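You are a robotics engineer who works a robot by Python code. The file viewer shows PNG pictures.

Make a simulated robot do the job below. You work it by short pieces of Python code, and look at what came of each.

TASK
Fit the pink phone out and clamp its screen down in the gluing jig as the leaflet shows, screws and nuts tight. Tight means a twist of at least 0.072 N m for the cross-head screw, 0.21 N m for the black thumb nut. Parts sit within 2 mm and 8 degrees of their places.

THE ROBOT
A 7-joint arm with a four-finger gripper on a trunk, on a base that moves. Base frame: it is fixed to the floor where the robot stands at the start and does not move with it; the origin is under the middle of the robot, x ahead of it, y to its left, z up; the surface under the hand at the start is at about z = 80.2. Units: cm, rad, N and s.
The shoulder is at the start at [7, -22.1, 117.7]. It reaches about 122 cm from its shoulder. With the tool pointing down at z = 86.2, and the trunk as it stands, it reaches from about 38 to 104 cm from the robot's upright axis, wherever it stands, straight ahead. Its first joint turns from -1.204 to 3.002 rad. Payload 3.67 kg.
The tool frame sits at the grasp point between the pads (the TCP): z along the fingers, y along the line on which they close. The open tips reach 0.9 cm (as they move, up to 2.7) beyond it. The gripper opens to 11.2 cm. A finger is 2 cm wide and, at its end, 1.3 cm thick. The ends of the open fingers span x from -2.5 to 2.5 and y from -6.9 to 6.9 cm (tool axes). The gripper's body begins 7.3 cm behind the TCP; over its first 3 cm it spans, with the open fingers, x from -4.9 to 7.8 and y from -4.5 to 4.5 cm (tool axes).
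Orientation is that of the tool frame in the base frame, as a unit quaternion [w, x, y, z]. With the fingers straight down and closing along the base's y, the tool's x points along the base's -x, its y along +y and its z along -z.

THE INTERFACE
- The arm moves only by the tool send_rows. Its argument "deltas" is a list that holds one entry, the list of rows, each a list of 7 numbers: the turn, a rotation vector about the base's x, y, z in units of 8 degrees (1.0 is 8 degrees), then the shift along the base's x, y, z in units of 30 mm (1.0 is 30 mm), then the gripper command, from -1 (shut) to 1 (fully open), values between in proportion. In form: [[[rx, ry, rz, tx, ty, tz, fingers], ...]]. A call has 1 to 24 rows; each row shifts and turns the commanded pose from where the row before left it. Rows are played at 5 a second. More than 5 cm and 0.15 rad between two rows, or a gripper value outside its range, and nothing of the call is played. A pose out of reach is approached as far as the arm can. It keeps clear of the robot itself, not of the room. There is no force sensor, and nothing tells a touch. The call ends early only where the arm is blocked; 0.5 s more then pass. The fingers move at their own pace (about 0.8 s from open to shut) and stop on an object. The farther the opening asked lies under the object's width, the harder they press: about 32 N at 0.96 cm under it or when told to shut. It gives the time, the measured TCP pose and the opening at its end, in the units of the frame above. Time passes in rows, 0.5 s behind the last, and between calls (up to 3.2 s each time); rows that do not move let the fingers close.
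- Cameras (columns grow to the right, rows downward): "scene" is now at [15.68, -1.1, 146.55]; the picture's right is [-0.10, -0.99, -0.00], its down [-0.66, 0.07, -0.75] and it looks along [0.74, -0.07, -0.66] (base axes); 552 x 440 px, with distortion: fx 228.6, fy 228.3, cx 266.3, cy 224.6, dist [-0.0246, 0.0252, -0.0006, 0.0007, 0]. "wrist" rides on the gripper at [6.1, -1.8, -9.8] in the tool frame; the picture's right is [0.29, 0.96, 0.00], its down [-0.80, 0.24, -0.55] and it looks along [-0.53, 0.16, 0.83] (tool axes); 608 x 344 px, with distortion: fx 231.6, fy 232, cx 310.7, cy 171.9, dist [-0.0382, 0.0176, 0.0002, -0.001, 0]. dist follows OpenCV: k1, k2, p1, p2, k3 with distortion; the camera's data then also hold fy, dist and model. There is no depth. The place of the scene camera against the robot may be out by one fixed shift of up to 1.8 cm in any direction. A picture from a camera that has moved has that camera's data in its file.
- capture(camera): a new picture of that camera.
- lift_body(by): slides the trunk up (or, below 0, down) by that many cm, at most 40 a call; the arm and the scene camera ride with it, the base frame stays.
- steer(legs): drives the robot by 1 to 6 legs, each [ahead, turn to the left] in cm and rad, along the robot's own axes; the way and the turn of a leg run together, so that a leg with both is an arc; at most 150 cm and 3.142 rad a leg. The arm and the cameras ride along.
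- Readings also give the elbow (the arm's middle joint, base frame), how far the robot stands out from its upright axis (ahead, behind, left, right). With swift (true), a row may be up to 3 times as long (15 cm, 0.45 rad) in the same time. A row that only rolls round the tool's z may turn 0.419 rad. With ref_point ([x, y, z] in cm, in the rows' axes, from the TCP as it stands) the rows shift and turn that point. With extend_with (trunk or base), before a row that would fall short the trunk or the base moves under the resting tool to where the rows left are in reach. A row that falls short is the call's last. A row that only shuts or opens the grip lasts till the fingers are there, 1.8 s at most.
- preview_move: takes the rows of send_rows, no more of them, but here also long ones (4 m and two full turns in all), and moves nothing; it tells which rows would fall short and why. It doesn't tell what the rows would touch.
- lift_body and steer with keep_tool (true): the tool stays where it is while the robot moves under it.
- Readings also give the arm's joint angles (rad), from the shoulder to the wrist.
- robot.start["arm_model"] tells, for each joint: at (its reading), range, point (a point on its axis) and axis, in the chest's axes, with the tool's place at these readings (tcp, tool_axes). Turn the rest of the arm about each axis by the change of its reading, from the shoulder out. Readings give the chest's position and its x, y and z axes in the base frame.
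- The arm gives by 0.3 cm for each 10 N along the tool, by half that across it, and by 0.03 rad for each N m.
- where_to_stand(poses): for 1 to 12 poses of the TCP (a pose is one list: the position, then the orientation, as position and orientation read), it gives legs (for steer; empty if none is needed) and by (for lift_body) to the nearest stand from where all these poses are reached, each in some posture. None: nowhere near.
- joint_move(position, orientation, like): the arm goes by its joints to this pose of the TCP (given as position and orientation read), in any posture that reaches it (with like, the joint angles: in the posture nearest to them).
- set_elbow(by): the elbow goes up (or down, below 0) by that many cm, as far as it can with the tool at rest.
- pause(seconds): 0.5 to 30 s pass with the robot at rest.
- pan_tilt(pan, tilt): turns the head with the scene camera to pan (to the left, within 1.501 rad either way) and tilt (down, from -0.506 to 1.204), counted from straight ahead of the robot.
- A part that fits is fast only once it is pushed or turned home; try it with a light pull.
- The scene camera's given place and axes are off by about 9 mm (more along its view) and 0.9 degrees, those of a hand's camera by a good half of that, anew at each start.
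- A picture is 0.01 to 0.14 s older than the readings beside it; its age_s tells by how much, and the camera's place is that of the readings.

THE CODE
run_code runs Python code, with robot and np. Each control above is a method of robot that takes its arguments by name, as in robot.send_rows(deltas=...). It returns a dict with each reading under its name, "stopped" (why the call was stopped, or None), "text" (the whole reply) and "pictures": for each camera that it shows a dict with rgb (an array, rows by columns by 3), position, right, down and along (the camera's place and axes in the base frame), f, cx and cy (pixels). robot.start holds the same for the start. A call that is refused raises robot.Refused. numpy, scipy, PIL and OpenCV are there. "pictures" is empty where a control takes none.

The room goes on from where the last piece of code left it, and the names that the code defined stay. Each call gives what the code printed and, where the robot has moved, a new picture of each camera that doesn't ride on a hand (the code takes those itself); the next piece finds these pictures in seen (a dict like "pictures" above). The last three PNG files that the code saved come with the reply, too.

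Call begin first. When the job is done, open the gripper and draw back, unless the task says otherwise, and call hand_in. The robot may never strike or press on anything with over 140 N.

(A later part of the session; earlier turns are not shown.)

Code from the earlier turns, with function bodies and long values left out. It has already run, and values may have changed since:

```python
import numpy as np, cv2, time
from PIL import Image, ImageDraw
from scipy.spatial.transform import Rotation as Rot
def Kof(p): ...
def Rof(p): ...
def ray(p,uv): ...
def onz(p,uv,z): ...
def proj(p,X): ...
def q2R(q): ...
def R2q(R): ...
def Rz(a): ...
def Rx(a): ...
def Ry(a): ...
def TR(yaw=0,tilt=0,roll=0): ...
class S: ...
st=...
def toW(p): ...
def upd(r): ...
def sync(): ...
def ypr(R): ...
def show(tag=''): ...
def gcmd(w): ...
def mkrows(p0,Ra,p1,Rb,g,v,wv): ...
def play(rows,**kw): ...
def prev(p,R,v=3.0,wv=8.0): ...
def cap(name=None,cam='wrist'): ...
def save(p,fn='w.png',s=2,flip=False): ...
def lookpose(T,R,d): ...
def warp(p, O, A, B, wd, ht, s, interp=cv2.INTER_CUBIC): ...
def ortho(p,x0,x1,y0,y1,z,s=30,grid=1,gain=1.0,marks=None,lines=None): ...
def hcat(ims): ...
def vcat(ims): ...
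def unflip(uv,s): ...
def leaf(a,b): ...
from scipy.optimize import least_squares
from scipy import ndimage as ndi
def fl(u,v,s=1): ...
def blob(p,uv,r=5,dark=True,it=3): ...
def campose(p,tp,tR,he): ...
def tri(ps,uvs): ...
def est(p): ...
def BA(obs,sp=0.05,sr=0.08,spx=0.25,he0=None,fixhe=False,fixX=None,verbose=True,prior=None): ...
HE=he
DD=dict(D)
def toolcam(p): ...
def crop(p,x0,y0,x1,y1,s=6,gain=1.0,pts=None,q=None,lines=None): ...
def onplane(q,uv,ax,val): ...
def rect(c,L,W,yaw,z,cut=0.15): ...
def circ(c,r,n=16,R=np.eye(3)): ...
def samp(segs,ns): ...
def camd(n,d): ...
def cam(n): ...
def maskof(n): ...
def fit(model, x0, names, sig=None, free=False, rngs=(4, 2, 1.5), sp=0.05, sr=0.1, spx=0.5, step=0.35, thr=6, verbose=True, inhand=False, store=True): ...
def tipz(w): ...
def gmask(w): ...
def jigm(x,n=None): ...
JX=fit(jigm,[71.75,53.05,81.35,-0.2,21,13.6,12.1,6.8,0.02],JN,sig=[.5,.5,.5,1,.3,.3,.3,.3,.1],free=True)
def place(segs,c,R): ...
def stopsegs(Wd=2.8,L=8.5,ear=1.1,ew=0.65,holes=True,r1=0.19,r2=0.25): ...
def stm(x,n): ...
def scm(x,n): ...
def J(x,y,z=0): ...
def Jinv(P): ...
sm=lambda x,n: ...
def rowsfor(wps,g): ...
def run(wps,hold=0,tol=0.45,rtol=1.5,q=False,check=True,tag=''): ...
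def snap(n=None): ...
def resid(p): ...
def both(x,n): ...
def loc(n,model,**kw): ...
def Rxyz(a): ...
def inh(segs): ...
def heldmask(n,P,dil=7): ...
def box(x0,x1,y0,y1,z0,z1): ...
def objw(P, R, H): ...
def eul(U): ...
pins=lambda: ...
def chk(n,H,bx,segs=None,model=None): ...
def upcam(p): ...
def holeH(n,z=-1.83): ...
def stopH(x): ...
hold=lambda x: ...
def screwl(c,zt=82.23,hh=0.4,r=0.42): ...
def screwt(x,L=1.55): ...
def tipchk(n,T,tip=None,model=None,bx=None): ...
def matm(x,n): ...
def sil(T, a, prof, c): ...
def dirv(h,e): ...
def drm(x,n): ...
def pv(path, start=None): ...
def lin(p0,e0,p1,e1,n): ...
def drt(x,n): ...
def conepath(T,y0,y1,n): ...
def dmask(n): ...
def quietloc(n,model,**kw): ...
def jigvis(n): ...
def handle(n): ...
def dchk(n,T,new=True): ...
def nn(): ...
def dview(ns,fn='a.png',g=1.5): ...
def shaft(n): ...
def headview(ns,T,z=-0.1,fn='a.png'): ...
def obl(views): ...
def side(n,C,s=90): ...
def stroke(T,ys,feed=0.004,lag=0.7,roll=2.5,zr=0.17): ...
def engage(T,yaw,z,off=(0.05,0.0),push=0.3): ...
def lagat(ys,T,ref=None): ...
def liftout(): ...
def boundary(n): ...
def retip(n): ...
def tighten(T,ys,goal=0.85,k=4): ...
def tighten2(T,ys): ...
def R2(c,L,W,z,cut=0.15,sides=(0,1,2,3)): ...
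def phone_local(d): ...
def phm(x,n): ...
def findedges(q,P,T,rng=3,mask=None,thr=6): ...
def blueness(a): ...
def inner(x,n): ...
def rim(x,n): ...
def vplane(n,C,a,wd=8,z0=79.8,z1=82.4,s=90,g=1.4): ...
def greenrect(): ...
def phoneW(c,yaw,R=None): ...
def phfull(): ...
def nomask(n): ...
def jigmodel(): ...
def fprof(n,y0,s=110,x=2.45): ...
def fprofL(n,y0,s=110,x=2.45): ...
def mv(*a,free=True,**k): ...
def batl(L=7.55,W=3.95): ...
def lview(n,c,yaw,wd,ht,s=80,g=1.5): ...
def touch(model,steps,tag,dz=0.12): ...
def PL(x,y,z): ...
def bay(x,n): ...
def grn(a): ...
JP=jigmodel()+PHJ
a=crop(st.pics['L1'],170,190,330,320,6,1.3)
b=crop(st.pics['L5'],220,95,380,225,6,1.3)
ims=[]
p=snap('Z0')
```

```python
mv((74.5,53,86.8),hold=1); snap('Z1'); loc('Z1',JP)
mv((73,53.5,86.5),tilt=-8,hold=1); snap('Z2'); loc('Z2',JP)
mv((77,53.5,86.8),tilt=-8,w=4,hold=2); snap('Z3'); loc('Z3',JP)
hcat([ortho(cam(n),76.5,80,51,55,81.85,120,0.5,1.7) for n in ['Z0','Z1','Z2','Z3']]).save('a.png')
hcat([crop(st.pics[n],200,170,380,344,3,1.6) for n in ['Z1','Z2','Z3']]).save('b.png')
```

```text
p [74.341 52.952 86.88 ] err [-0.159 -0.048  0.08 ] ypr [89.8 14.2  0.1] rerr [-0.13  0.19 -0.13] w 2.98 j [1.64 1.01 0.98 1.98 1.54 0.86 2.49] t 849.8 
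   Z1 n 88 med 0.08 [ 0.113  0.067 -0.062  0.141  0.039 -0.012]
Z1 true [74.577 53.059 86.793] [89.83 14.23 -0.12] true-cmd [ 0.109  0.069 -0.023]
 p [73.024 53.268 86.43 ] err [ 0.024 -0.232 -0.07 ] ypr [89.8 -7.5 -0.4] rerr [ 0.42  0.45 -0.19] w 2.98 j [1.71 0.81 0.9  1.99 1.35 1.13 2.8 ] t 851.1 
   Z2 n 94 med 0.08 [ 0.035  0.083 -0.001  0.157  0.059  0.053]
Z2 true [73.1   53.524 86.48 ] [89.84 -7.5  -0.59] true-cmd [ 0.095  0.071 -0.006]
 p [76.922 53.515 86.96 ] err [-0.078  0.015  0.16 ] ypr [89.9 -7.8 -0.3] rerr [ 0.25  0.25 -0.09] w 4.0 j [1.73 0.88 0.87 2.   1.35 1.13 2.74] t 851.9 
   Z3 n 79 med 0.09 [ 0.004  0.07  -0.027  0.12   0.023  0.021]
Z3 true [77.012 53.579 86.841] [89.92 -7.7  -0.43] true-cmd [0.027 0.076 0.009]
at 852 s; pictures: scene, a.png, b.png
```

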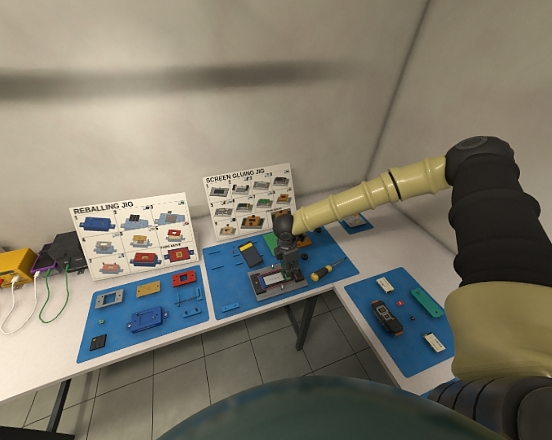

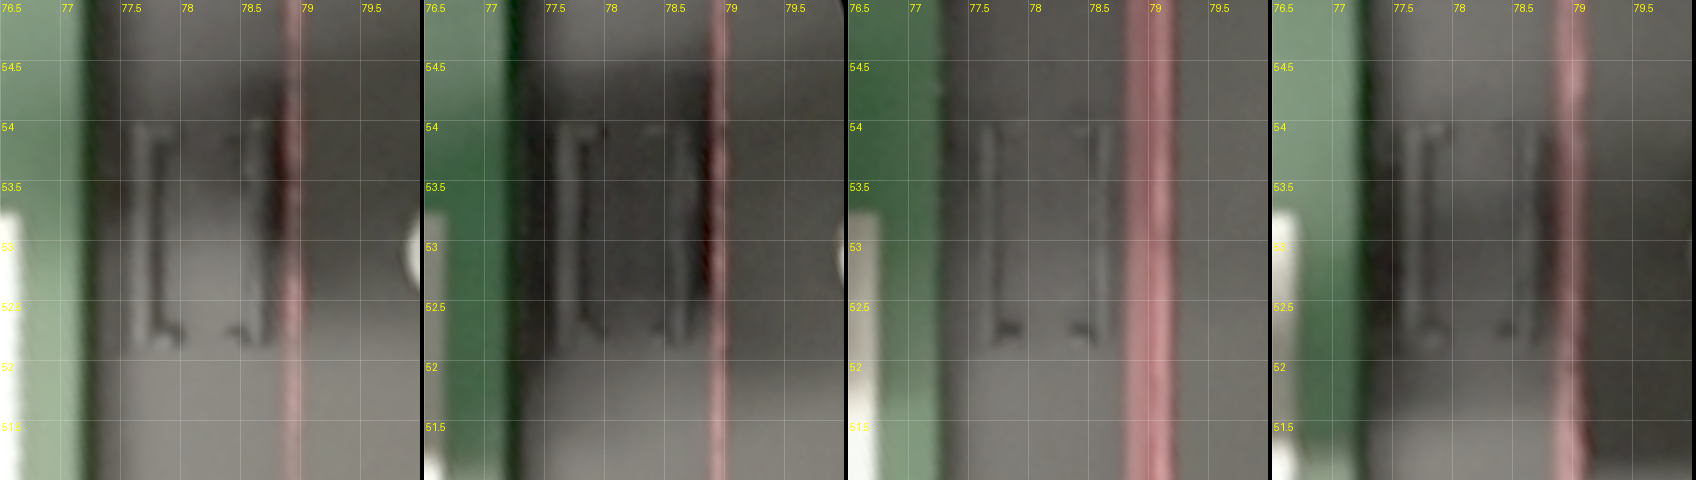

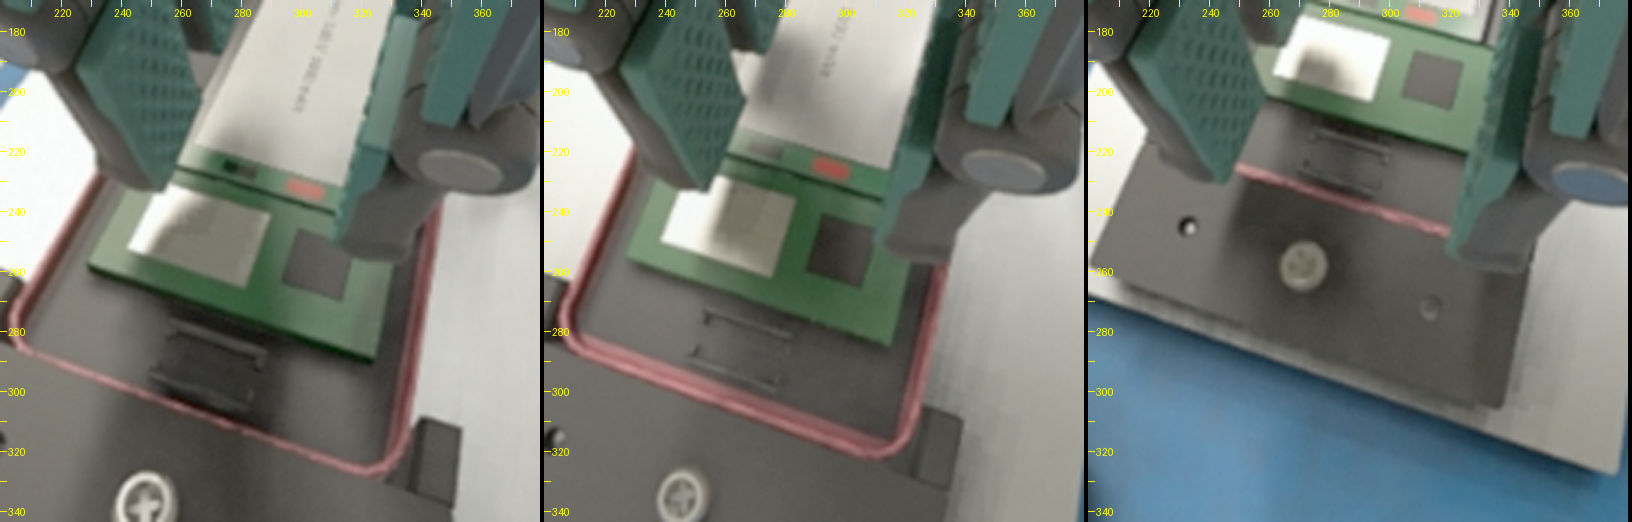

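```python
mv((76,53.5,92),tilt=0,w=3.0)
mv((57,72.5,91),tilt=0)
mv((56.5,73.7,86.5),tilt=14,hold=1); p=snap('Z4'); save(p,'w.png',2,True)
```

```text
p [76.089 53.603 92.   ] err [ 0.089  0.103 -0.   ] ypr [90.   0.1 -0.3] rerr [0.31 0.15 0.04] w 3.01 j [1.79 0.96 0.92 2.03 1.47 1.09 2.64] t 852.8 
 p [56.981 72.508 90.99 ] err [-0.019  0.008 -0.01 ] ypr [89.9  0.1  0. ] rerr [-0.05  0.1  -0.12] w 3.01 j [1.65 0.47 1.08 1.49 1.69 1.12 2.55] t 855.0 
 p [56.714 73.682 86.54 ] err [ 0.214 -0.018  0.04 ] ypr [90.3 14.1 -0.3] rerr [0.32 0.14 0.17] w 3.01 j [1.53 0.54 1.17 1.44 1.78 0.95 2.38] t 856.0
at 856 s; pictures: scene, w.png
```

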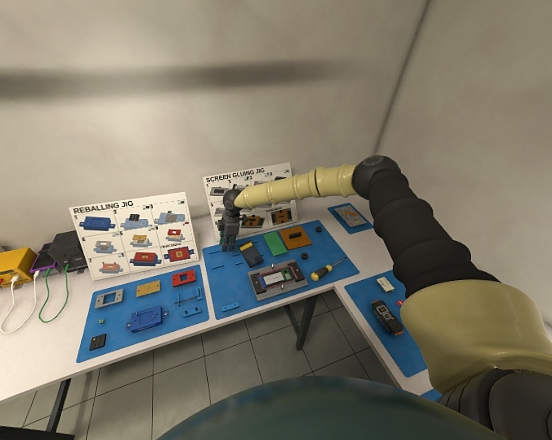

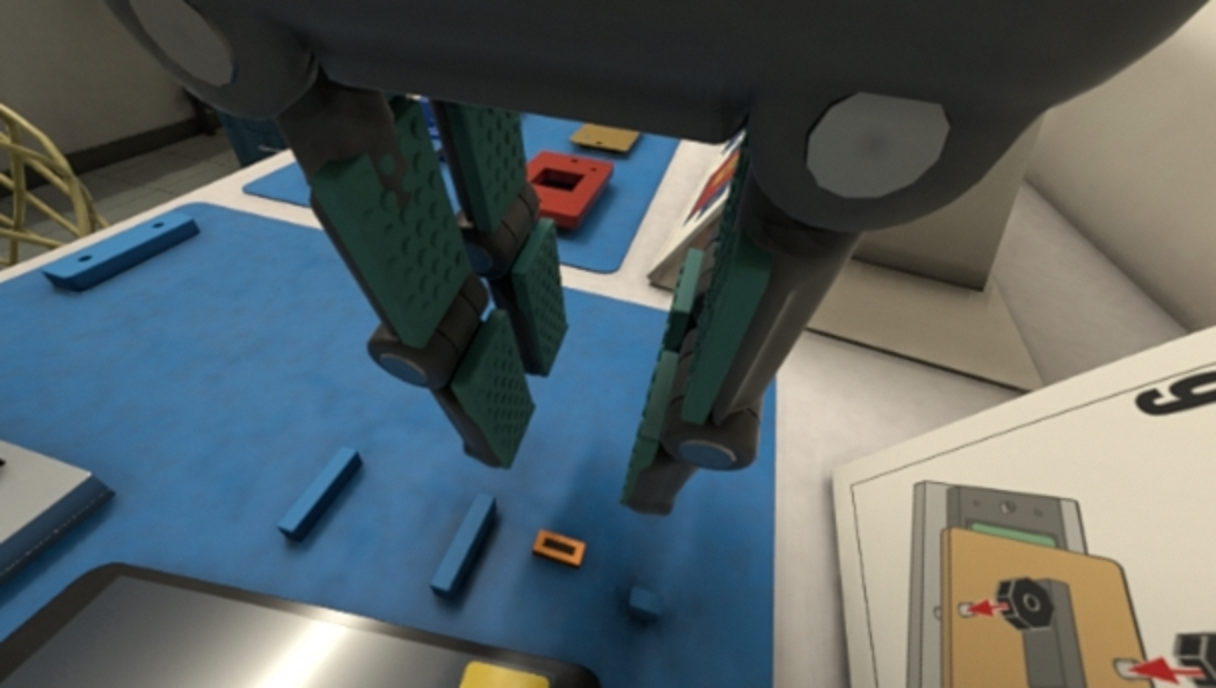

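```python
mv((55,73.7,85.5),tilt=-5,w=4.0,hold=2); snap('Z5')
mv((60,73.7,86.5),tilt=30,hold=1); snap('Z6')
mv((59,72,86),yaw=-240,tilt=20,hold=1); snap('Z7')
mv((58,74.5,86.0),yaw=-275,tilt=20,hold=1); snap('Z8')
names=['Z4','Z5','Z6','Z7','Z8']
hcat([ortho(cam(n),57,60.5,70.5,77.5,80.55,100,0.5,1.3) for n in names]).save('a.png')
ims=[]
for n in names:
    u,v=(np.array([607,343])-proj(cam(n),[58.65,73.7,80.5])[0]).astype(int)
    ims.append(crop(st.pics[n],u-25,v-20,u+25,v+20,7,1.2))
hcat(ims).save('b.png')
```

```text
p [55.011 73.512 85.66 ] err [ 0.011 -0.188  0.16 ] ypr [90.2 -4.7 -0.5] rerr [0.45 0.27 0.26] w 3.98 j [1.6  0.36 1.03 1.38 1.66 1.12 2.58] t 857.5 
 p [59.901 73.723 86.47 ] err [-0.099  0.023 -0.03 ] ypr [90.2 30.2 -0.5] rerr [ 0.43  0.21 -0.04] w 3.98 j [1.41 0.67 1.3  1.42 1.98 0.86 2.1 ] t 859.3 
 p [59.025 71.959 85.9  ] err [ 0.025 -0.041 -0.1  ] ypr [119.7  20.4   0. ] rerr [-0.2   0.32 -0.24] w 3.98 j [1.44 0.57 1.28 1.35 1.91 1.12 1.71] t 860.6 
 p [57.981 74.661 86.01 ] err [-0.019  0.161  0.01 ] ypr [85.1 20.4 -0. ] rerr [0.06 0.45 0.13] w 3.98 j [1.48 0.59 1.21 1.42 1.82 0.88 2.37] t 862.0
at 862 s; pictures: scene, a.png, b.png
```

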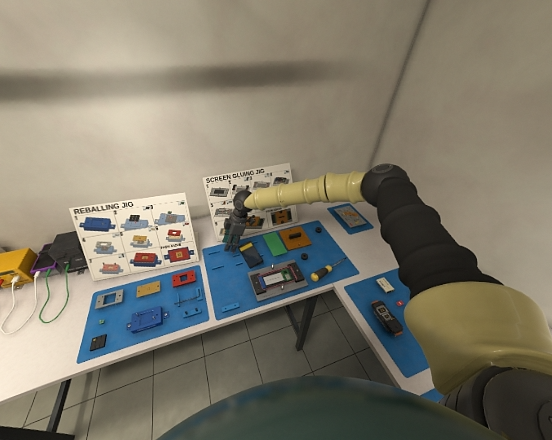

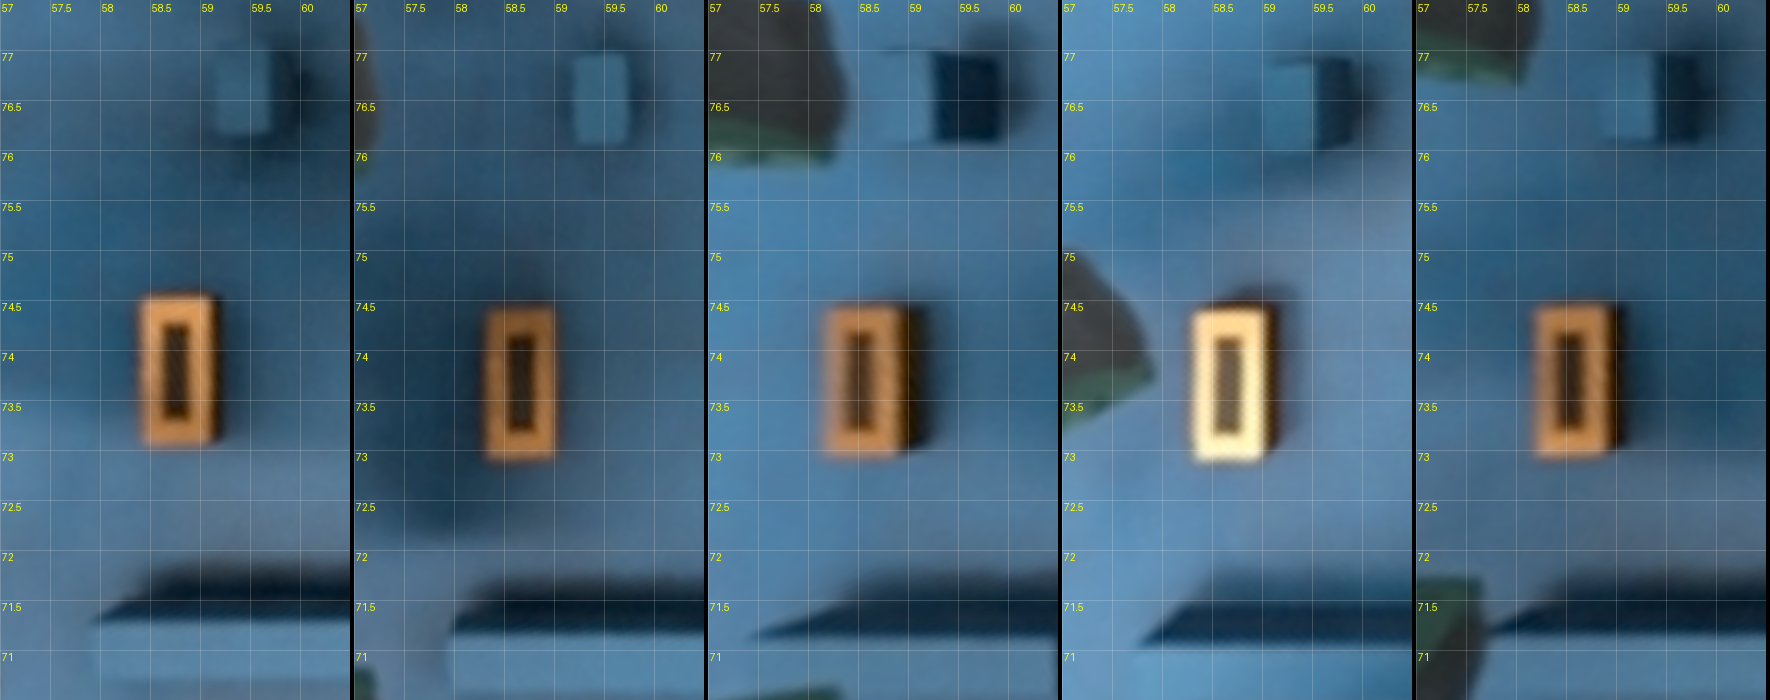

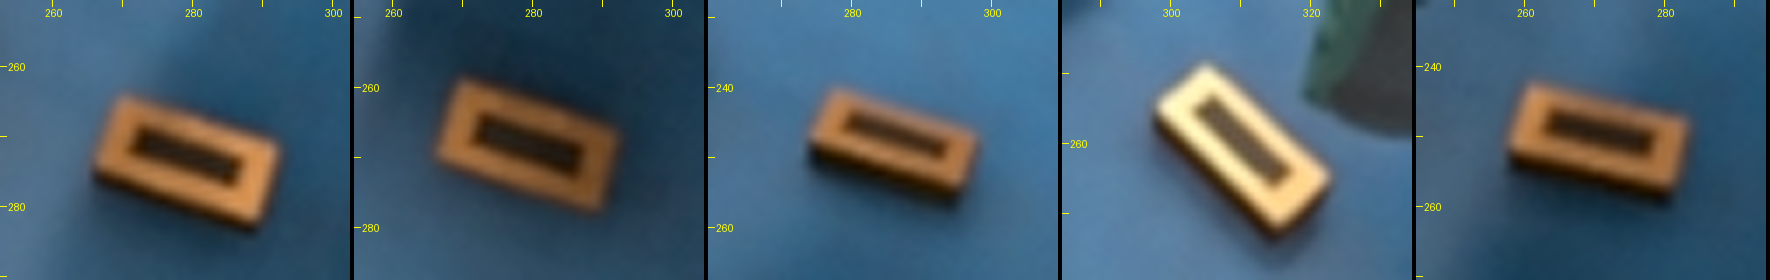

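```python
def spk(x,n):
    c=(x[0],x[1]); S=rect(c,x[4],x[5],x[3],x[2],0.1)+rect(c,0.28,0.98,x[3],x[2],0.08)
    if n in ('Z6','Z8','Z7'): S+=[rect(c,x[4],x[5],x[3],x[2]-x[6],0.15)[1]]
    return S
for n in names:
    nomask(n)
    q=cam(n); b=blob(st.pics[n],proj(q,[58.65,73.7,80.55])[0],r=3)
# centre the views first on the orange area
def orc(n):
    a=st.pics[n]['rgb'].astype(float); u,v=proj(cam(n),[58.65,73.7,80.55])[0].astype(int)
    m=(a[v-22:v+23,u-22:u+23,0]-a[v-22:v+23,u-22:u+23,2]>35)&(a[v-22:v+23,u-22:u+23,0]>90); m=ndi.binary_fill_holes(m)
    yy,xx=np.nonzero(m); return np.array([xx.mean()+u-22,yy.mean()+v-22])
uvs=[orc(n) for n in names]; C=tri([cam(n) for n in names],uvs); print(C)
for n,uv in zip(names,uvs):
    d=ray(cam(n),uv)[0]; o=cam(n)['position']; off=(C-o)-d*((C-o)@d); print(n,off); DD[n]=np.r_[DD.get(n,np.zeros(6))[:3]+off,0,0,0]
SP=fit(spk,[C[0],C[1],C[2],0,0.72,1.52,0.3],names,sig=[1,1,1,10,.2,.2,.2],free=True,rngs=(1.5,1.5,1),step=0.1,sp=0.07)
```

```text
[58.735 73.727 80.687]
Z4 [-0.078 -0.095  0.044]
Z5 [ 0.037  0.088 -0.014]
Z6 [ 0.011  0.014 -0.014]
Z7 [-0.02  -0.02   0.018]
Z8 [ 0.05   0.013 -0.035]
fit [58.701 73.71  80.655  0.146  0.685  1.463  0.365] sd [0.061 0.037 0.105 0.397 0.008 0.014 0.012]
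   Z4 n 54 med 0.08 [-0.076 -0.074  0.063 -0.016  0.015 -0.007]
   Z5 n 54 med 0.09 [ 0.023  0.036  0.016  0.007 -0.005  0.004]
   Z6 n 66 med 0.19 [ 0.009  0.004 -0.057 -0.002 -0.017 -0.003]
   Z7 n 66 med 0.04 [-0.017  0.032  0.014  0.009  0.007  0.006]
   Z8 n 66 med 0.11 [ 0.061  0.002 -0.035  0.002 -0.019  0.001]
at 862 s; pictures: none, as the robot has not moved
```

```python
K=np.array([2.47,0,2.7])
SPM=rect(SP[:2],SP[4],SP[5],SP[3],SP[2],0.1)+rect(SP[:2],0.28,0.98,SP[3],SP[2],0.08)
def spchk(n):
    snap(n); DD[n]=np.zeros(6)
    fit(lambda x,n: SPM,[],[n],free=True,sp=0.15,sr=0.05,verbose=True,thr=6,step=0.08,rngs=(3,1.5,1))
    p=st.pics[n]; P=p['ep']+DD[n][:3]; R=p['eR']; k=P+R@K
    print(n,'corner',k,'rel',k-SP[:3],'cmd corner',st.cp+st.cR@K,'ypr',ypr(R).round(2)); return k
mv((58.95,73.76,83),yaw=-270,tilt=12,ref=K,w=2.0,hold=2)
mv((58.95,73.76,81.5),ref=K,hold=2,v=1)
k=spchk('Z9'); crop(st.pics['Z9'],200,170,380,290,7,1.3,q=cam('Z9'),lines=SPM).save('a.png')
```

```text
p [57.147 73.832 86.17 ] err [0.052 0.072 0.015] ypr [90.  12.5 -0.1] rerr [ 0.05  0.48 -0.06] w 1.98 j [1.52 0.53 1.17 1.43 1.75 0.97 2.4 ] t 863.0 
 p [57.02  73.677 84.52 ] err [-0.075 -0.083 -0.135] ypr [90.  12.5 -0.1] rerr [ 0.05  0.48 -0.06] w 1.98 j [1.5  0.52 1.16 1.41 1.74 0.96 2.4 ] t 863.8 
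   Z9 n 64 med 0.07 [ 0.01   0.018 -0.019  0.001  0.001  0.001]
Z9 corner [58.926 73.701 81.391] rel [ 0.225 -0.008  0.736] cmd corner [58.935 73.743 81.473] ypr [89.94 12.45 -0.13]
at 864 s; pictures: scene, a.png
```

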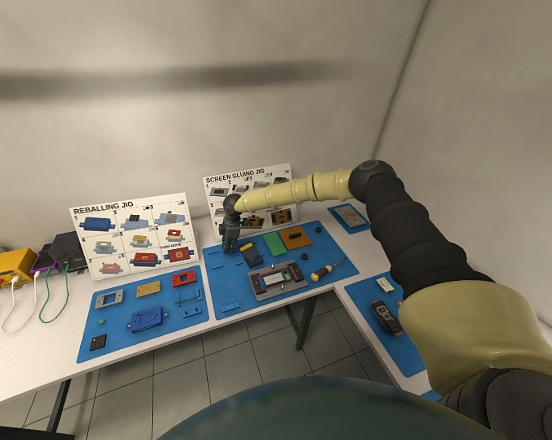

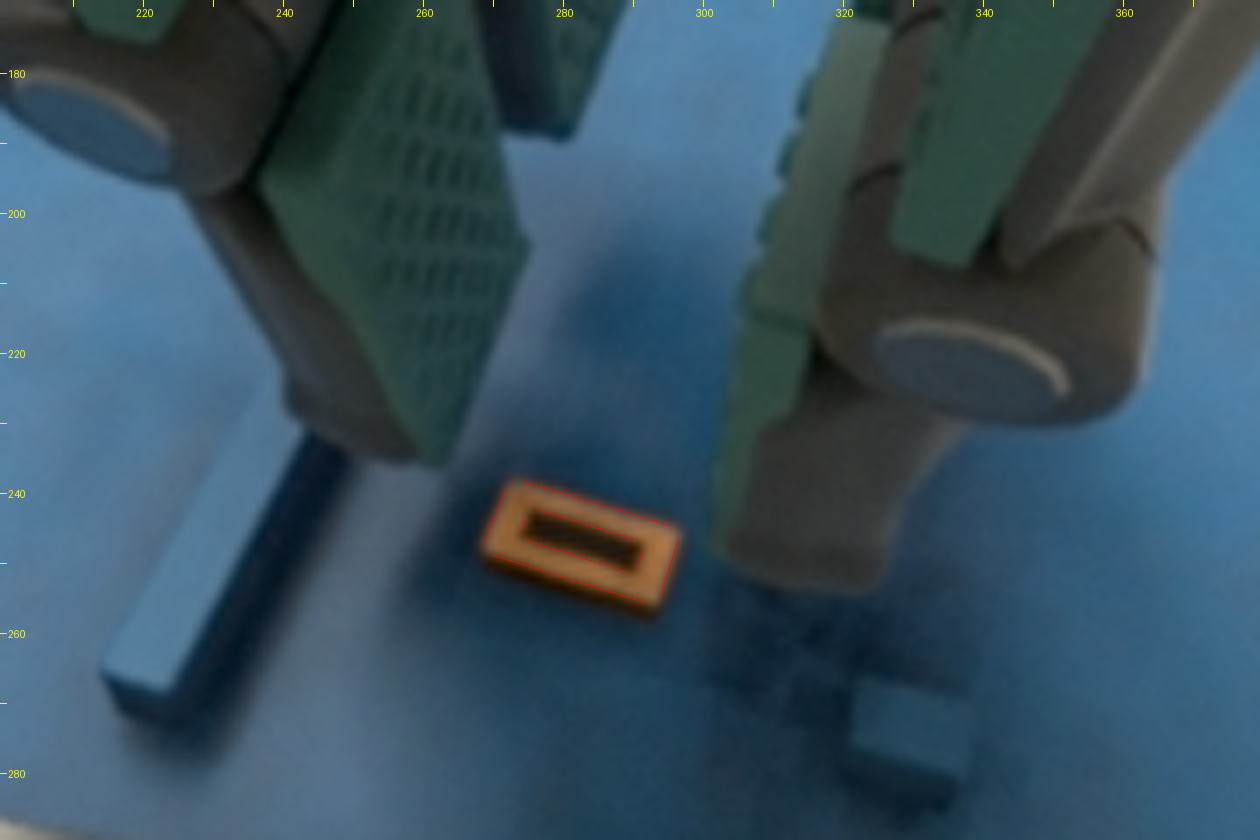

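```python
def relmove(n0,n1,z=80.6,reg=(20,110,44,80),extra=None):
    a,b=st.pics[n0],st.pics[n1]; q=cam(n0)
    g0=cv2.cvtColor(a['rgb'],cv2.COLOR_RGB2GRAY); g1=cv2.cvtColor(b['rgb'],cv2.COLOR_RGB2GRAY)
    m=~(maskof(n0)|maskof(n1)|gmask(a['w'])); m=cv2.erode(m.astype(np.uint8),np.ones((15,15),np.uint8))
    f=cv2.goodFeaturesToTrack(g0,200,0.004,6,mask=m).reshape(-1,2); X=onz(q,f,z)
    k=(X[:,0]>reg[0])&(X[:,0]<reg[1])&(X[:,1]>reg[2])&(X[:,1]<reg[3])&(ray(q,f)[:,2]<-0.2); f,X=f[k],X[k]
    P0=a['ep']+DD.get(n0,np.zeros(6))[:3]; R0_=Rot.from_rotvec(np.radians(DD.get(n0,np.zeros(6))[3:])).as_matrix()@a['eR']
    d0=b['cp']-a['cp']
    def qq(x): return campose(b,P0+x[:3],Rot.from_rotvec(np.radians(x[3:])).as_matrix()@R0_,HE)
    x0=np.r_[d0,np.degrees(Rot.from_matrix(b['cR']@a['cR'].T).as_rotvec())]
    h=proj(qq(x0),X).astype(np.float32)
    h,s_,_=cv2.calcOpticalFlowPyrLK(g0,g1,f.astype(np.float32),h,winSize=(11,11),maxLevel=1,flags=cv2.OPTFLOW_USE_INITIAL_FLOW); k=s_.ravel()>0
    s=least_squares(lambda x: np.r_[((proj(qq(x),X[k])-h[k])/0.2).ravel(),(x[3:]-x0[3:])/0.5],x0,loss='cauchy')
    R1=Rot.from_rotvec(np.radians(s.x[3:])).as_matrix()@R0_
    DD[n1]=np.r_[P0+s.x[:3]-b['ep'],np.degrees(Rot.from_matrix(R1@b['eR'].T).as_rotvec())]
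    return P0+s.x[:3],R1,int(k.sum())
def tp(n): 
    p=st.pics[n]; d=DD.get(n,np.zeros(6)); return p['ep']+d[:3],Rot.from_rotvec(np.radians(d[3:])).as_matrix()@p['eR']
def down(n0,tag,steps,ref=np.zeros(3),bx=None,**kw):
    for i,d in enumerate(steps):
        d=(0,0,-d) if np.isscalar(d) else d
        mv(d=d,hold=1,q=True,free=False,v=1); n='%s%d'%(tag,i); snap(n)
        if bx is not None: heldmask(n,bx)
        P,R,k=relmove(n0,n,**kw); c=st.cp+st.cR@ref
        print(n,'ref',P+R@ref,'true-cmd',P+R@ref-c,'ypr',ypr(R).round(2),'nf',k,'read dz %.2f'%(st.p[2]-st.cp[2]),'w',st.w); n0=n
    return n0
last=down('Z9','Za',[(0,0.04,-0.3),0.3,0.2,0.15,0.1],K)
crop(st.pics[last],200,170,380,290,7,1.3,q=cam(last),lines=SPM).save('a.png')
```

```text
Za0 ref [59.003 73.728 81.105] true-cmd [ 0.068 -0.055 -0.068] ypr [89.94 12.42 -0.16] nf 91 read dz -0.04 w 1.98
Za1 ref [58.95  73.789 80.831] true-cmd [ 0.015  0.006 -0.042] ypr [89.95 12.38 -0.19] nf 89 read dz -0.07 w 1.98
Za2 ref [58.963 73.783 80.613] true-cmd [ 0.028 -0.    -0.06 ] ypr [89.98 12.36 -0.19] nf 92 read dz 0.06 w 1.98
Za3 ref [58.968 73.792 80.452] true-cmd [ 0.033  0.009 -0.071] ypr [90.04 12.53 -0.15] nf 89 read dz -0.10 w 1.98
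Za4 ref [58.879 73.755 80.268] true-cmd [-0.056 -0.029 -0.155] ypr [90.04 12.53 -0.14] nf 91 read dz -0.05 w 1.98
at 867 s; pictures: scene, a.png
```

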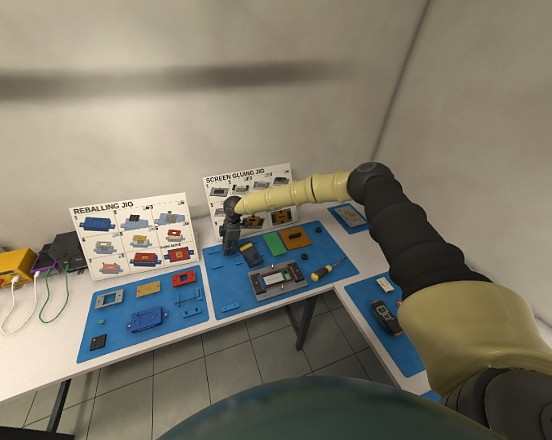

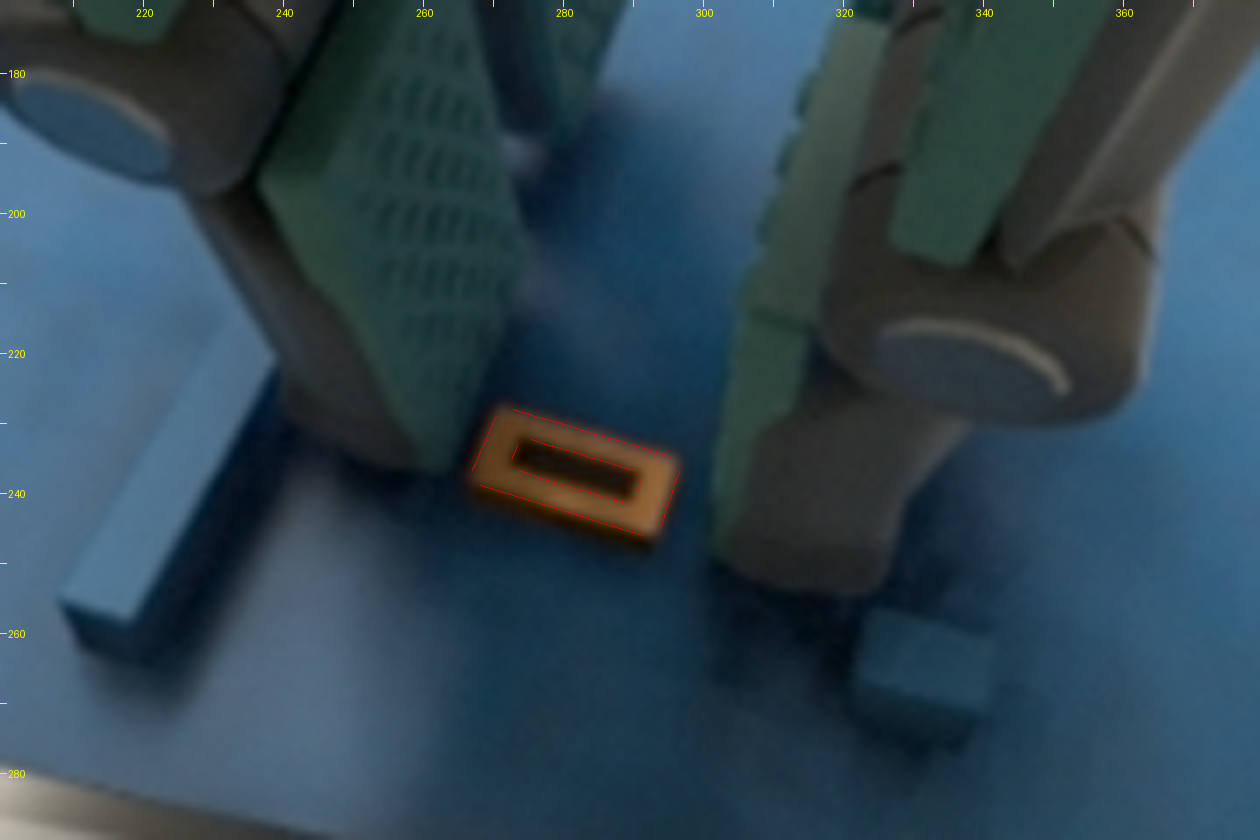

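```python
last=down(last,'Zb',[0.07,0.07,0.07],K)
crop(st.pics[last],200,170,380,290,7,1.3,q=cam(last),lines=SPM).save('a.png')
```

```text
Zb0 ref [58.926 73.748 80.281] true-cmd [-0.009 -0.035 -0.072] ypr [90.03 12.54 -0.19] nf 91 read dz -0.11 w 1.98
Zb1 ref [58.946 73.754 80.222] true-cmd [ 0.011 -0.029 -0.061] ypr [90.05 12.59 -0.19] nf 93 read dz -0.07 w 1.98
Zb2 ref [58.916 73.767 80.147] true-cmd [-0.019 -0.017 -0.066] ypr [90.04 12.67 -0.2 ] nf 85 read dz -0.02 w 1.98
at 869 s; pictures: scene, a.png
```

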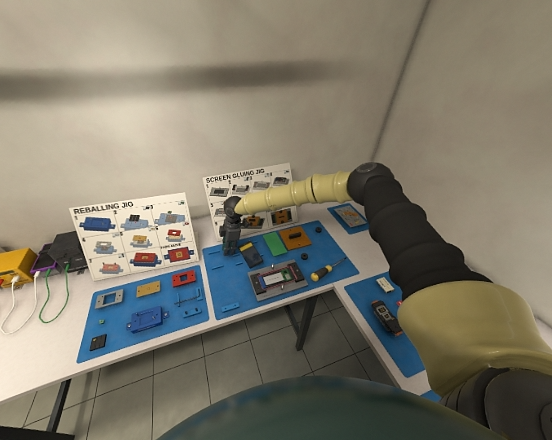

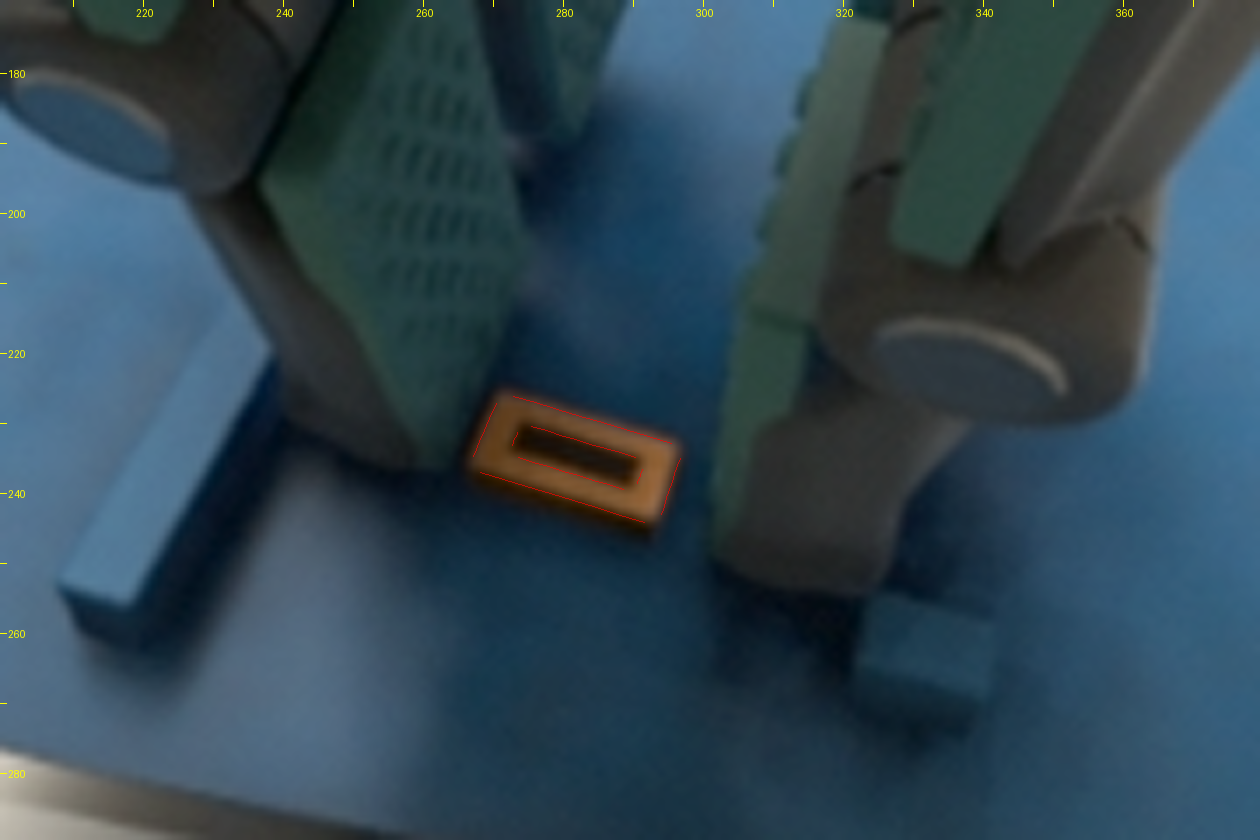

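```python
last=down(last,'Zc',[0.07,0.07],K)
crop(st.pics[last],200,170,380,290,7,1.3,q=cam(last),lines=SPM).save('a.png')
```

```text
Zc0 ref [58.918 73.763 80.145] true-cmd [-0.017 -0.02   0.002] ypr [90.03 12.66 -0.18] nf 94 read dz 0.05 w 1.98
Zc1 ref [58.915 73.755 80.142] true-cmd [-0.02  -0.028  0.069] ypr [89.98 12.63 -0.14] nf 92 read dz 0.11 w 1.98
at 870 s; pictures: scene, a.png
```

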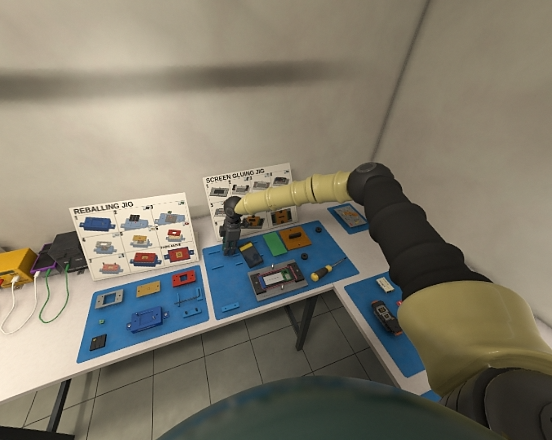

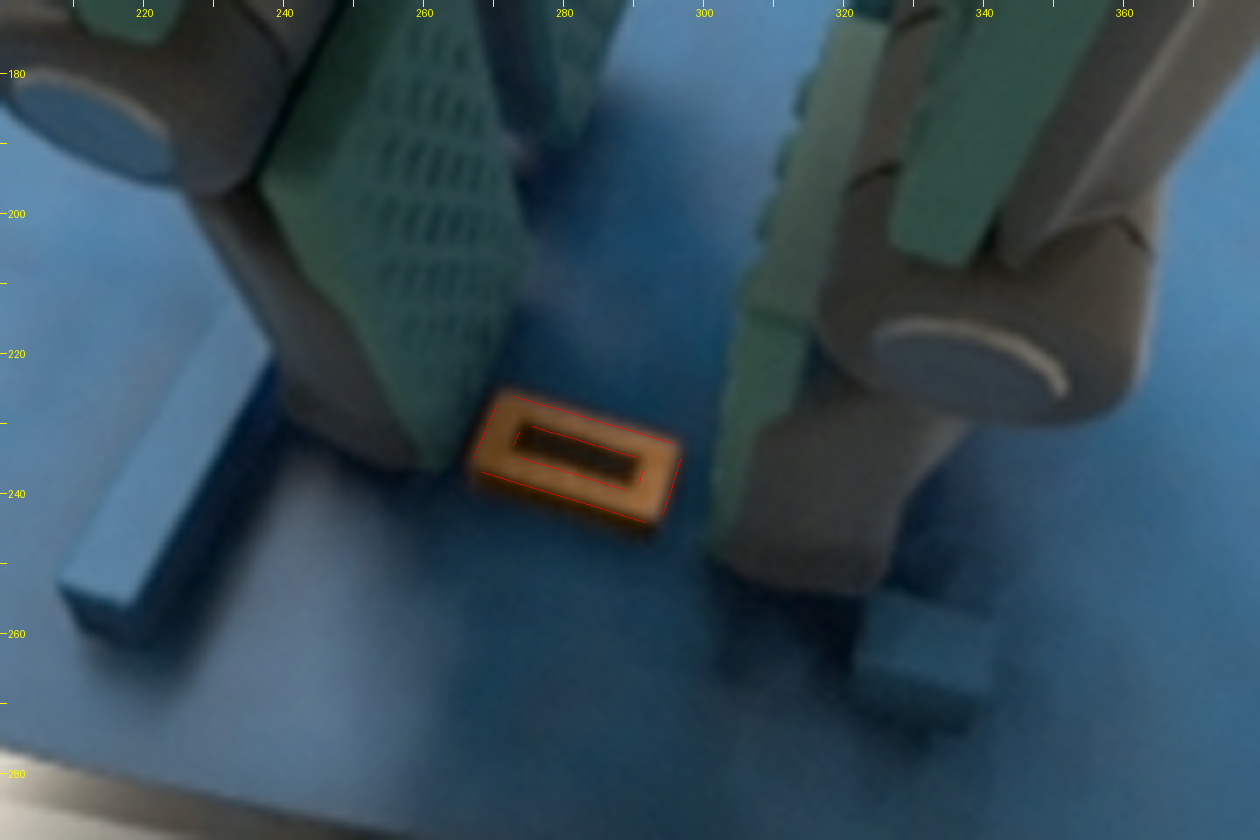

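```python
mv(d=(0,0,0.13),hold=1,free=False,q=True)
mv(w=1.55,hold=2,free=False); mv(w=1.1,hold=3,free=False); snap('Zd0'); P,R,k=relmove(last,'Zd0'); print(P+R@K)
mv(d=(0,0,0.6),v=0.3,hold=1,free=False); snap('Zd1')
mv(d=(0,0,2),v=1,hold=1); snap('Zd2')
hcat([crop(st.pics[n],240,200,330,270,7,1.3) for n in ['Zd0','Zd1','Zd2']]).save('a.png')
```

```text
p [57.156 73.811 83.42 ] err [0.076 0.028 0.062] ypr [89.9 12.4  0.1] rerr [-0.05  0.43 -0.05] w 1.49 j [1.49 0.52 1.16 1.39 1.74 0.95 2.39] t 871.3 
 p [57.161 73.691 83.45 ] err [ 0.081 -0.092  0.092] ypr [89.9 12.4  0.1] rerr [-0.05  0.43 -0.05] w 1.49 j [1.49 0.52 1.16 1.4  1.74 0.95 2.39] t 872.5 
[58.959 73.709 80.12 ]
 p [57.024 73.777 83.81 ] err [-0.056 -0.007 -0.148] ypr [89.9 12.4  0.1] rerr [-0.05  0.43 -0.05] w 1.49 j [1.5  0.52 1.16 1.4  1.74 0.95 2.39] t 873.2 
 p [57.103 73.778 86.   ] err [ 0.022 -0.006  0.042] ypr [89.9 12.4  0.1] rerr [-0.05  0.43 -0.05] w 1.49 j [1.52 0.52 1.16 1.42 1.75 0.97 2.4 ] t 874.0
at 874 s; pictures: scene, a.png
```

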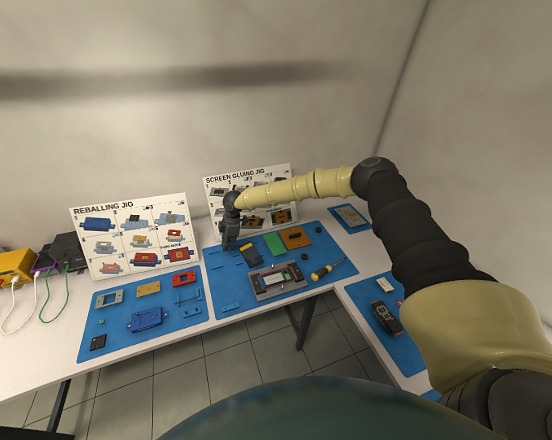

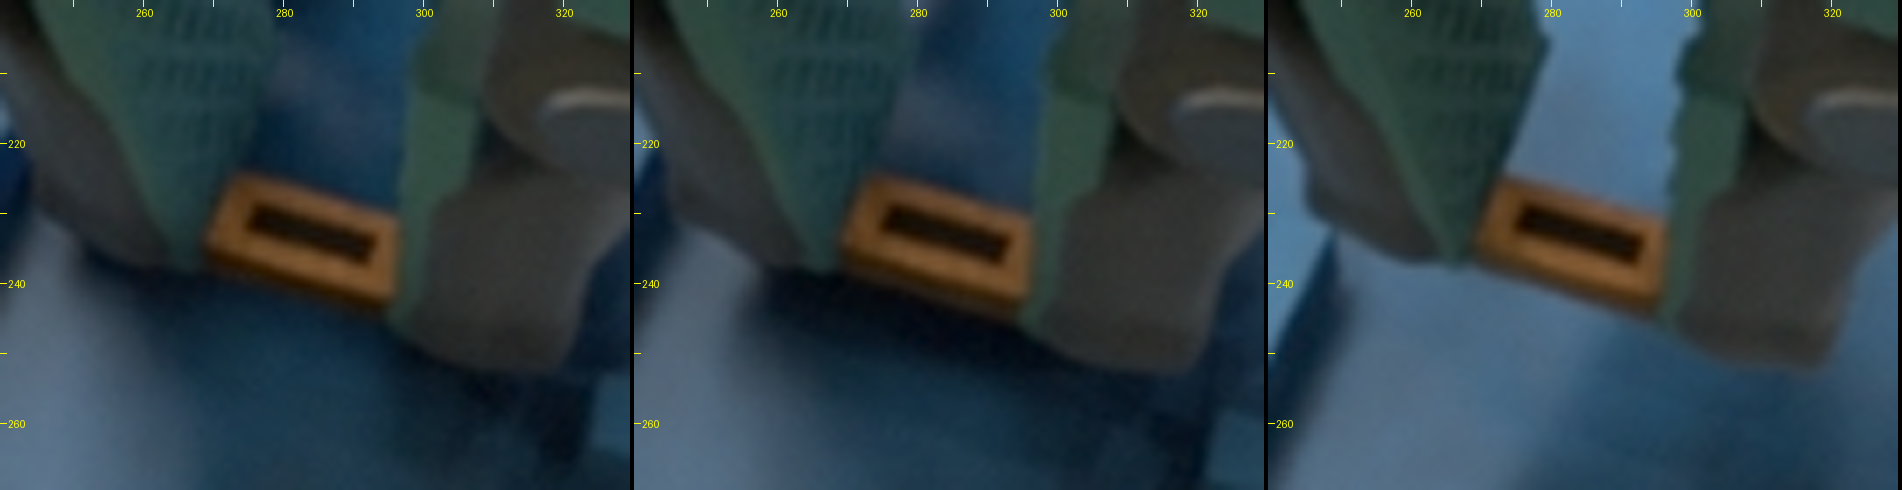

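```python
nomask('Zd0'); nomask('Zd2')
def spk2(x,n):
    c=(x[0],x[1]); S=rect(c,0.70,1.48,x[3],x[2],0.1); return [S[1],S[3]]+rect(c,0.28,0.98,x[3],x[2],0.08)
for zt in (80.655,80.56):
    x=fit(spk2,[58.7+(80.655-zt)*-0.5,73.7,zt,0],['Zd0'],sig=[1,1,1e-4,10],rngs=(1.5,1,1),step=0.08,thr=4)
    P,R=tp('Zd0'); print(zt,'tool',R.T@(x[:3]-P),'rel corner',x[:3]-(P+R@K))
SPT=R.T@(x[:3]-P); SPR=R.T@Rz(x[3])
def spkh(x,n): return place(place(spk2([0,0,0,0],n),x[:3],Rz(x[3])),SPT,SPR)
for n in ('Zd0','Zd2'): fit(spkh,[0,0,0,0],[n],sig=[1,1,1e-4,10],rngs=(1.5,1,1),step=0.08,thr=4,inhand=True)
# pocket: averaged ortho views at several heights
def avg(ns,z,x0=77.3,x1=79,y0=51.8,y1=54.3,s=150):
    A=[]
    for n in ns:
        a=warp(cam(n),(x0,y1,z),(1,0,0),(0,-1,0),x1-x0,y1-y0,s).astype(float).mean(2); A.append(a)
    return A
for n in ['Y11','Y12','Z0','Z1','Z2','Z3']:
    a=avg([n],81.85)[0]; pr=a[90:290].mean(0); xs=77.3+(np.arange(len(pr))+.5)/150
    from scipy.signal import find_peaks
    pk=find_peaks(pr,prominence=0.8)[0]; tr=find_peaks(-pr,prominence=0.8)[0]; o=cam(n)['position']
    print(n,'slope %.2f'%((o[0]-78.1)/(o[2]-81.85)),'bright',xs[pk],'dark',xs[tr])
```

```text
fit [58.615 73.719 80.655  0.32 ] sd [0.004 0.02  0.    0.795]
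   Zd0 n 54 med 0.12 
80.655 tool [ 2.017 -0.011  2.253] rel corner [-0.344  0.01   0.535]
fit [58.56  73.703 80.56   0.303] sd [0.004 0.019 0.    0.771]
   Zd0 n 54 med 0.08 
80.56 tool [1.984 0.006 2.358] rel corner [-0.399 -0.006  0.44 ]
fit [-0.    -0.    -0.     0.004] sd [0.004 0.019 0.    0.771]
   Zd0 n 54 med 0.08 
fit [-0.    -0.001 -0.     0.38 ] sd [0.005 0.019 0.    0.93 ]
   Zd2 n 54 med 0.17 
Y11 slope -1.05 bright [77.397 77.75  78.73 ] dark [77.597 78.377]
Y12 slope -0.86 bright [77.697 78.137 78.723] dark [77.517 77.917 78.337]
Z0 slope 0.36 bright [77.67  78.157 78.95 ] dark [77.81 78.79]
Z1 slope 0.34 bright [77.69  78.077 78.35  78.63  78.97 ] dark [77.523 77.837 78.157 78.503 78.843]
Z2 slope -0.04 bright [77.663 78.277 78.617 78.93 ] dark [77.757 78.523 78.723]
Z3 slope 0.22 bright [77.677 78.263 78.617] dark [77.803 78.537 78.783]
at 874 s; pictures: none, as the robot has not moved
```

```python
import matplotlib
```

```text
Traceback (most recent call last):
  File "code127", line 1, in <module>
    import matplotlib
ModuleNotFoundError: No module named 'matplotlib'
at 874 s; pictures: none, as the robot has not moved
```

```python
PK=np.array([78.14,53.05,81.85])
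def pkt(z=81.85): return rect(PK[:2],0.82,1.64,JX[3],z,0.0)
def spv(n):
    P,R=loc(n,JP,verbose=False); c=P+R@SPT; U=R@SPR
    print('   speaker top centre',c,'rel pocket',c-PK,'ypr',Rot.from_matrix(U).as_euler('ZXY',degrees=True).round(2),'corner',P+R@K); return c
mv(d=(0,0,5),v=1.5)
mv((78.14,53.05,89),ref=SPT,v=2)
mv((78.14,53.05,84.0),ref=SPT,v=1.5,hold=2); snap('Ze0'); c=spv('Ze0')
crop(st.pics['Ze0'],200,190,380,310,7,1.6,q=cam('Ze0'),lines=pkt()).save('a.png')
```

```text
p [57.108 73.799 90.93 ] err [ 0.023  0.017 -0.036] ypr [89.9 12.4  0.1] rerr [-0.05  0.43 -0.05] w 1.49 j [1.58 0.55 1.17 1.46 1.78 1.01 2.41] t 875.3 
 p [76.771 52.889 91.61 ] err [ 0.082 -0.167 -0.109] ypr [89.9 12.4  0.1] rerr [-0.05  0.43 -0.05] w 1.49 j [1.73 1.08 1.   2.03 1.6  0.99 2.46] t 878.8 
 p [76.687 53.023 86.71 ] err [-0.003 -0.033 -0.009] ypr [89.9 12.4  0.1] rerr [-0.05  0.43 -0.05] w 1.49 j [1.65 1.04 0.98 1.98 1.54 0.9  2.46] t 880.1 
Ze0 true [76.833 53.149 86.634] [89.9  12.55 -0.15] true-cmd [ 0.144  0.099 -0.083]
   speaker top centre [78.257 53.146 83.901] rel pocket [0.117 0.096 2.051] ypr [ 0.21  0.07 -0.08] corner [78.657 53.153 83.461]
at 880 s; pictures: scene, a.png
```

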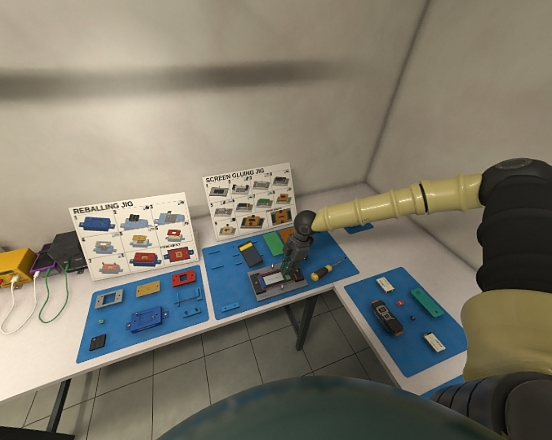

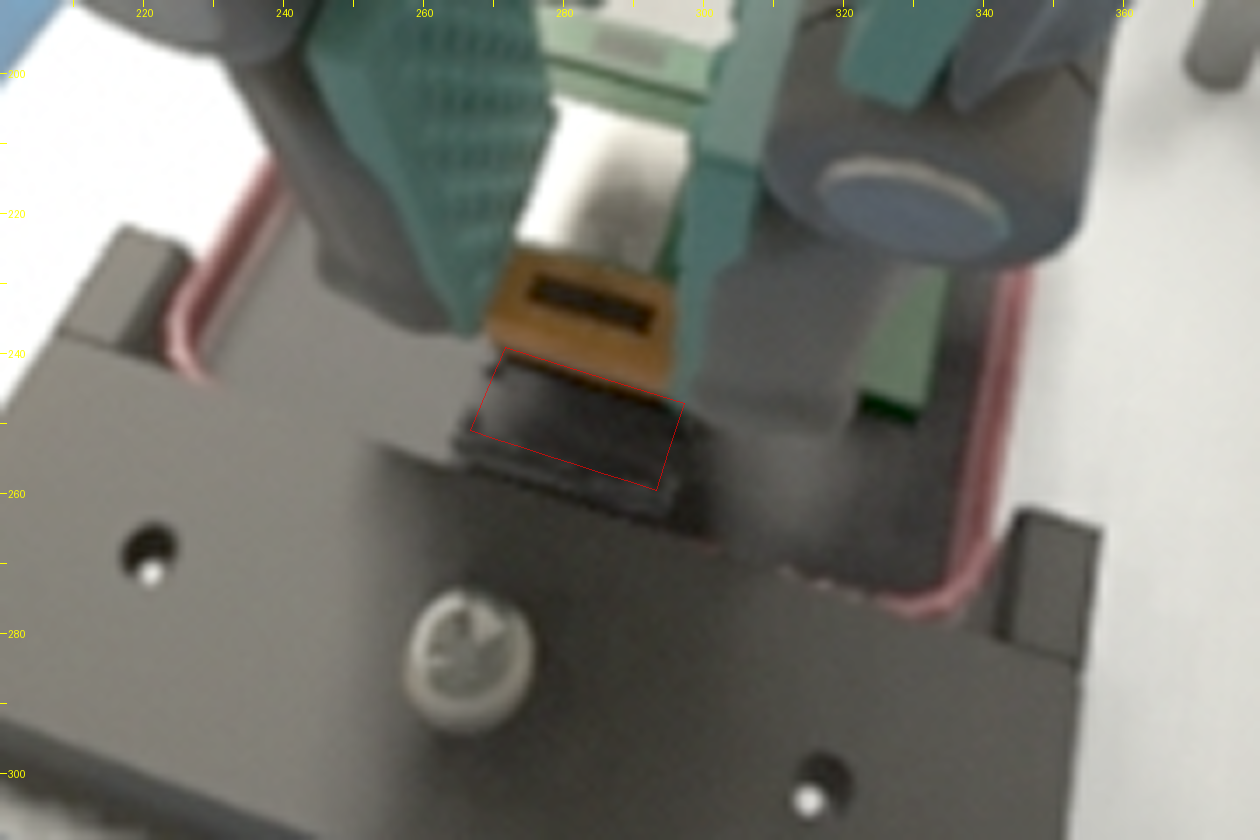

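```python
for i,z in enumerate([83.0,82.6,82.45]):
    d=np.array([PK[0],PK[1],z])-c
    if i: d[:2]*=0.6
    mv(d=d,hold=2,free=False,q=True,v=0.6); n='Ze%d'%(i+1); snap(n); c=spv(n)
crop(st.pics[n],220,200,350,290,10,1.8,q=cam(n),lines=pkt()).save('a.png')
```

```text
Ze1 true [76.676 53.077 85.734] [89.89 12.51 -0.04] true-cmd [ 0.105  0.124 -0.083]
   speaker top centre [78.103 53.07  83.002] rel pocket [-0.037  0.02   1.152] ypr [ 0.23 -0.04 -0.13] corner [78.503 53.075 82.563]
Ze2 true [76.723 53.049 85.323] [89.89 12.5  -0.08] true-cmd [ 0.13   0.108 -0.091]
   speaker top centre [78.15  53.043 82.592] rel pocket [ 0.01  -0.007  0.742] ypr [ 0.22 -0.   -0.13] corner [78.55  53.049 82.153]
Ze3 true [76.679 53.076 85.182] [89.89 12.49 -0.08] true-cmd [ 0.092  0.131 -0.09 ]
   speaker top centre [78.107 53.071 82.451] rel pocket [-0.033  0.021  0.601] ypr [ 0.22  0.   -0.14] corner [78.507 53.077 82.012]
at 883 s; pictures: scene, a.png
```

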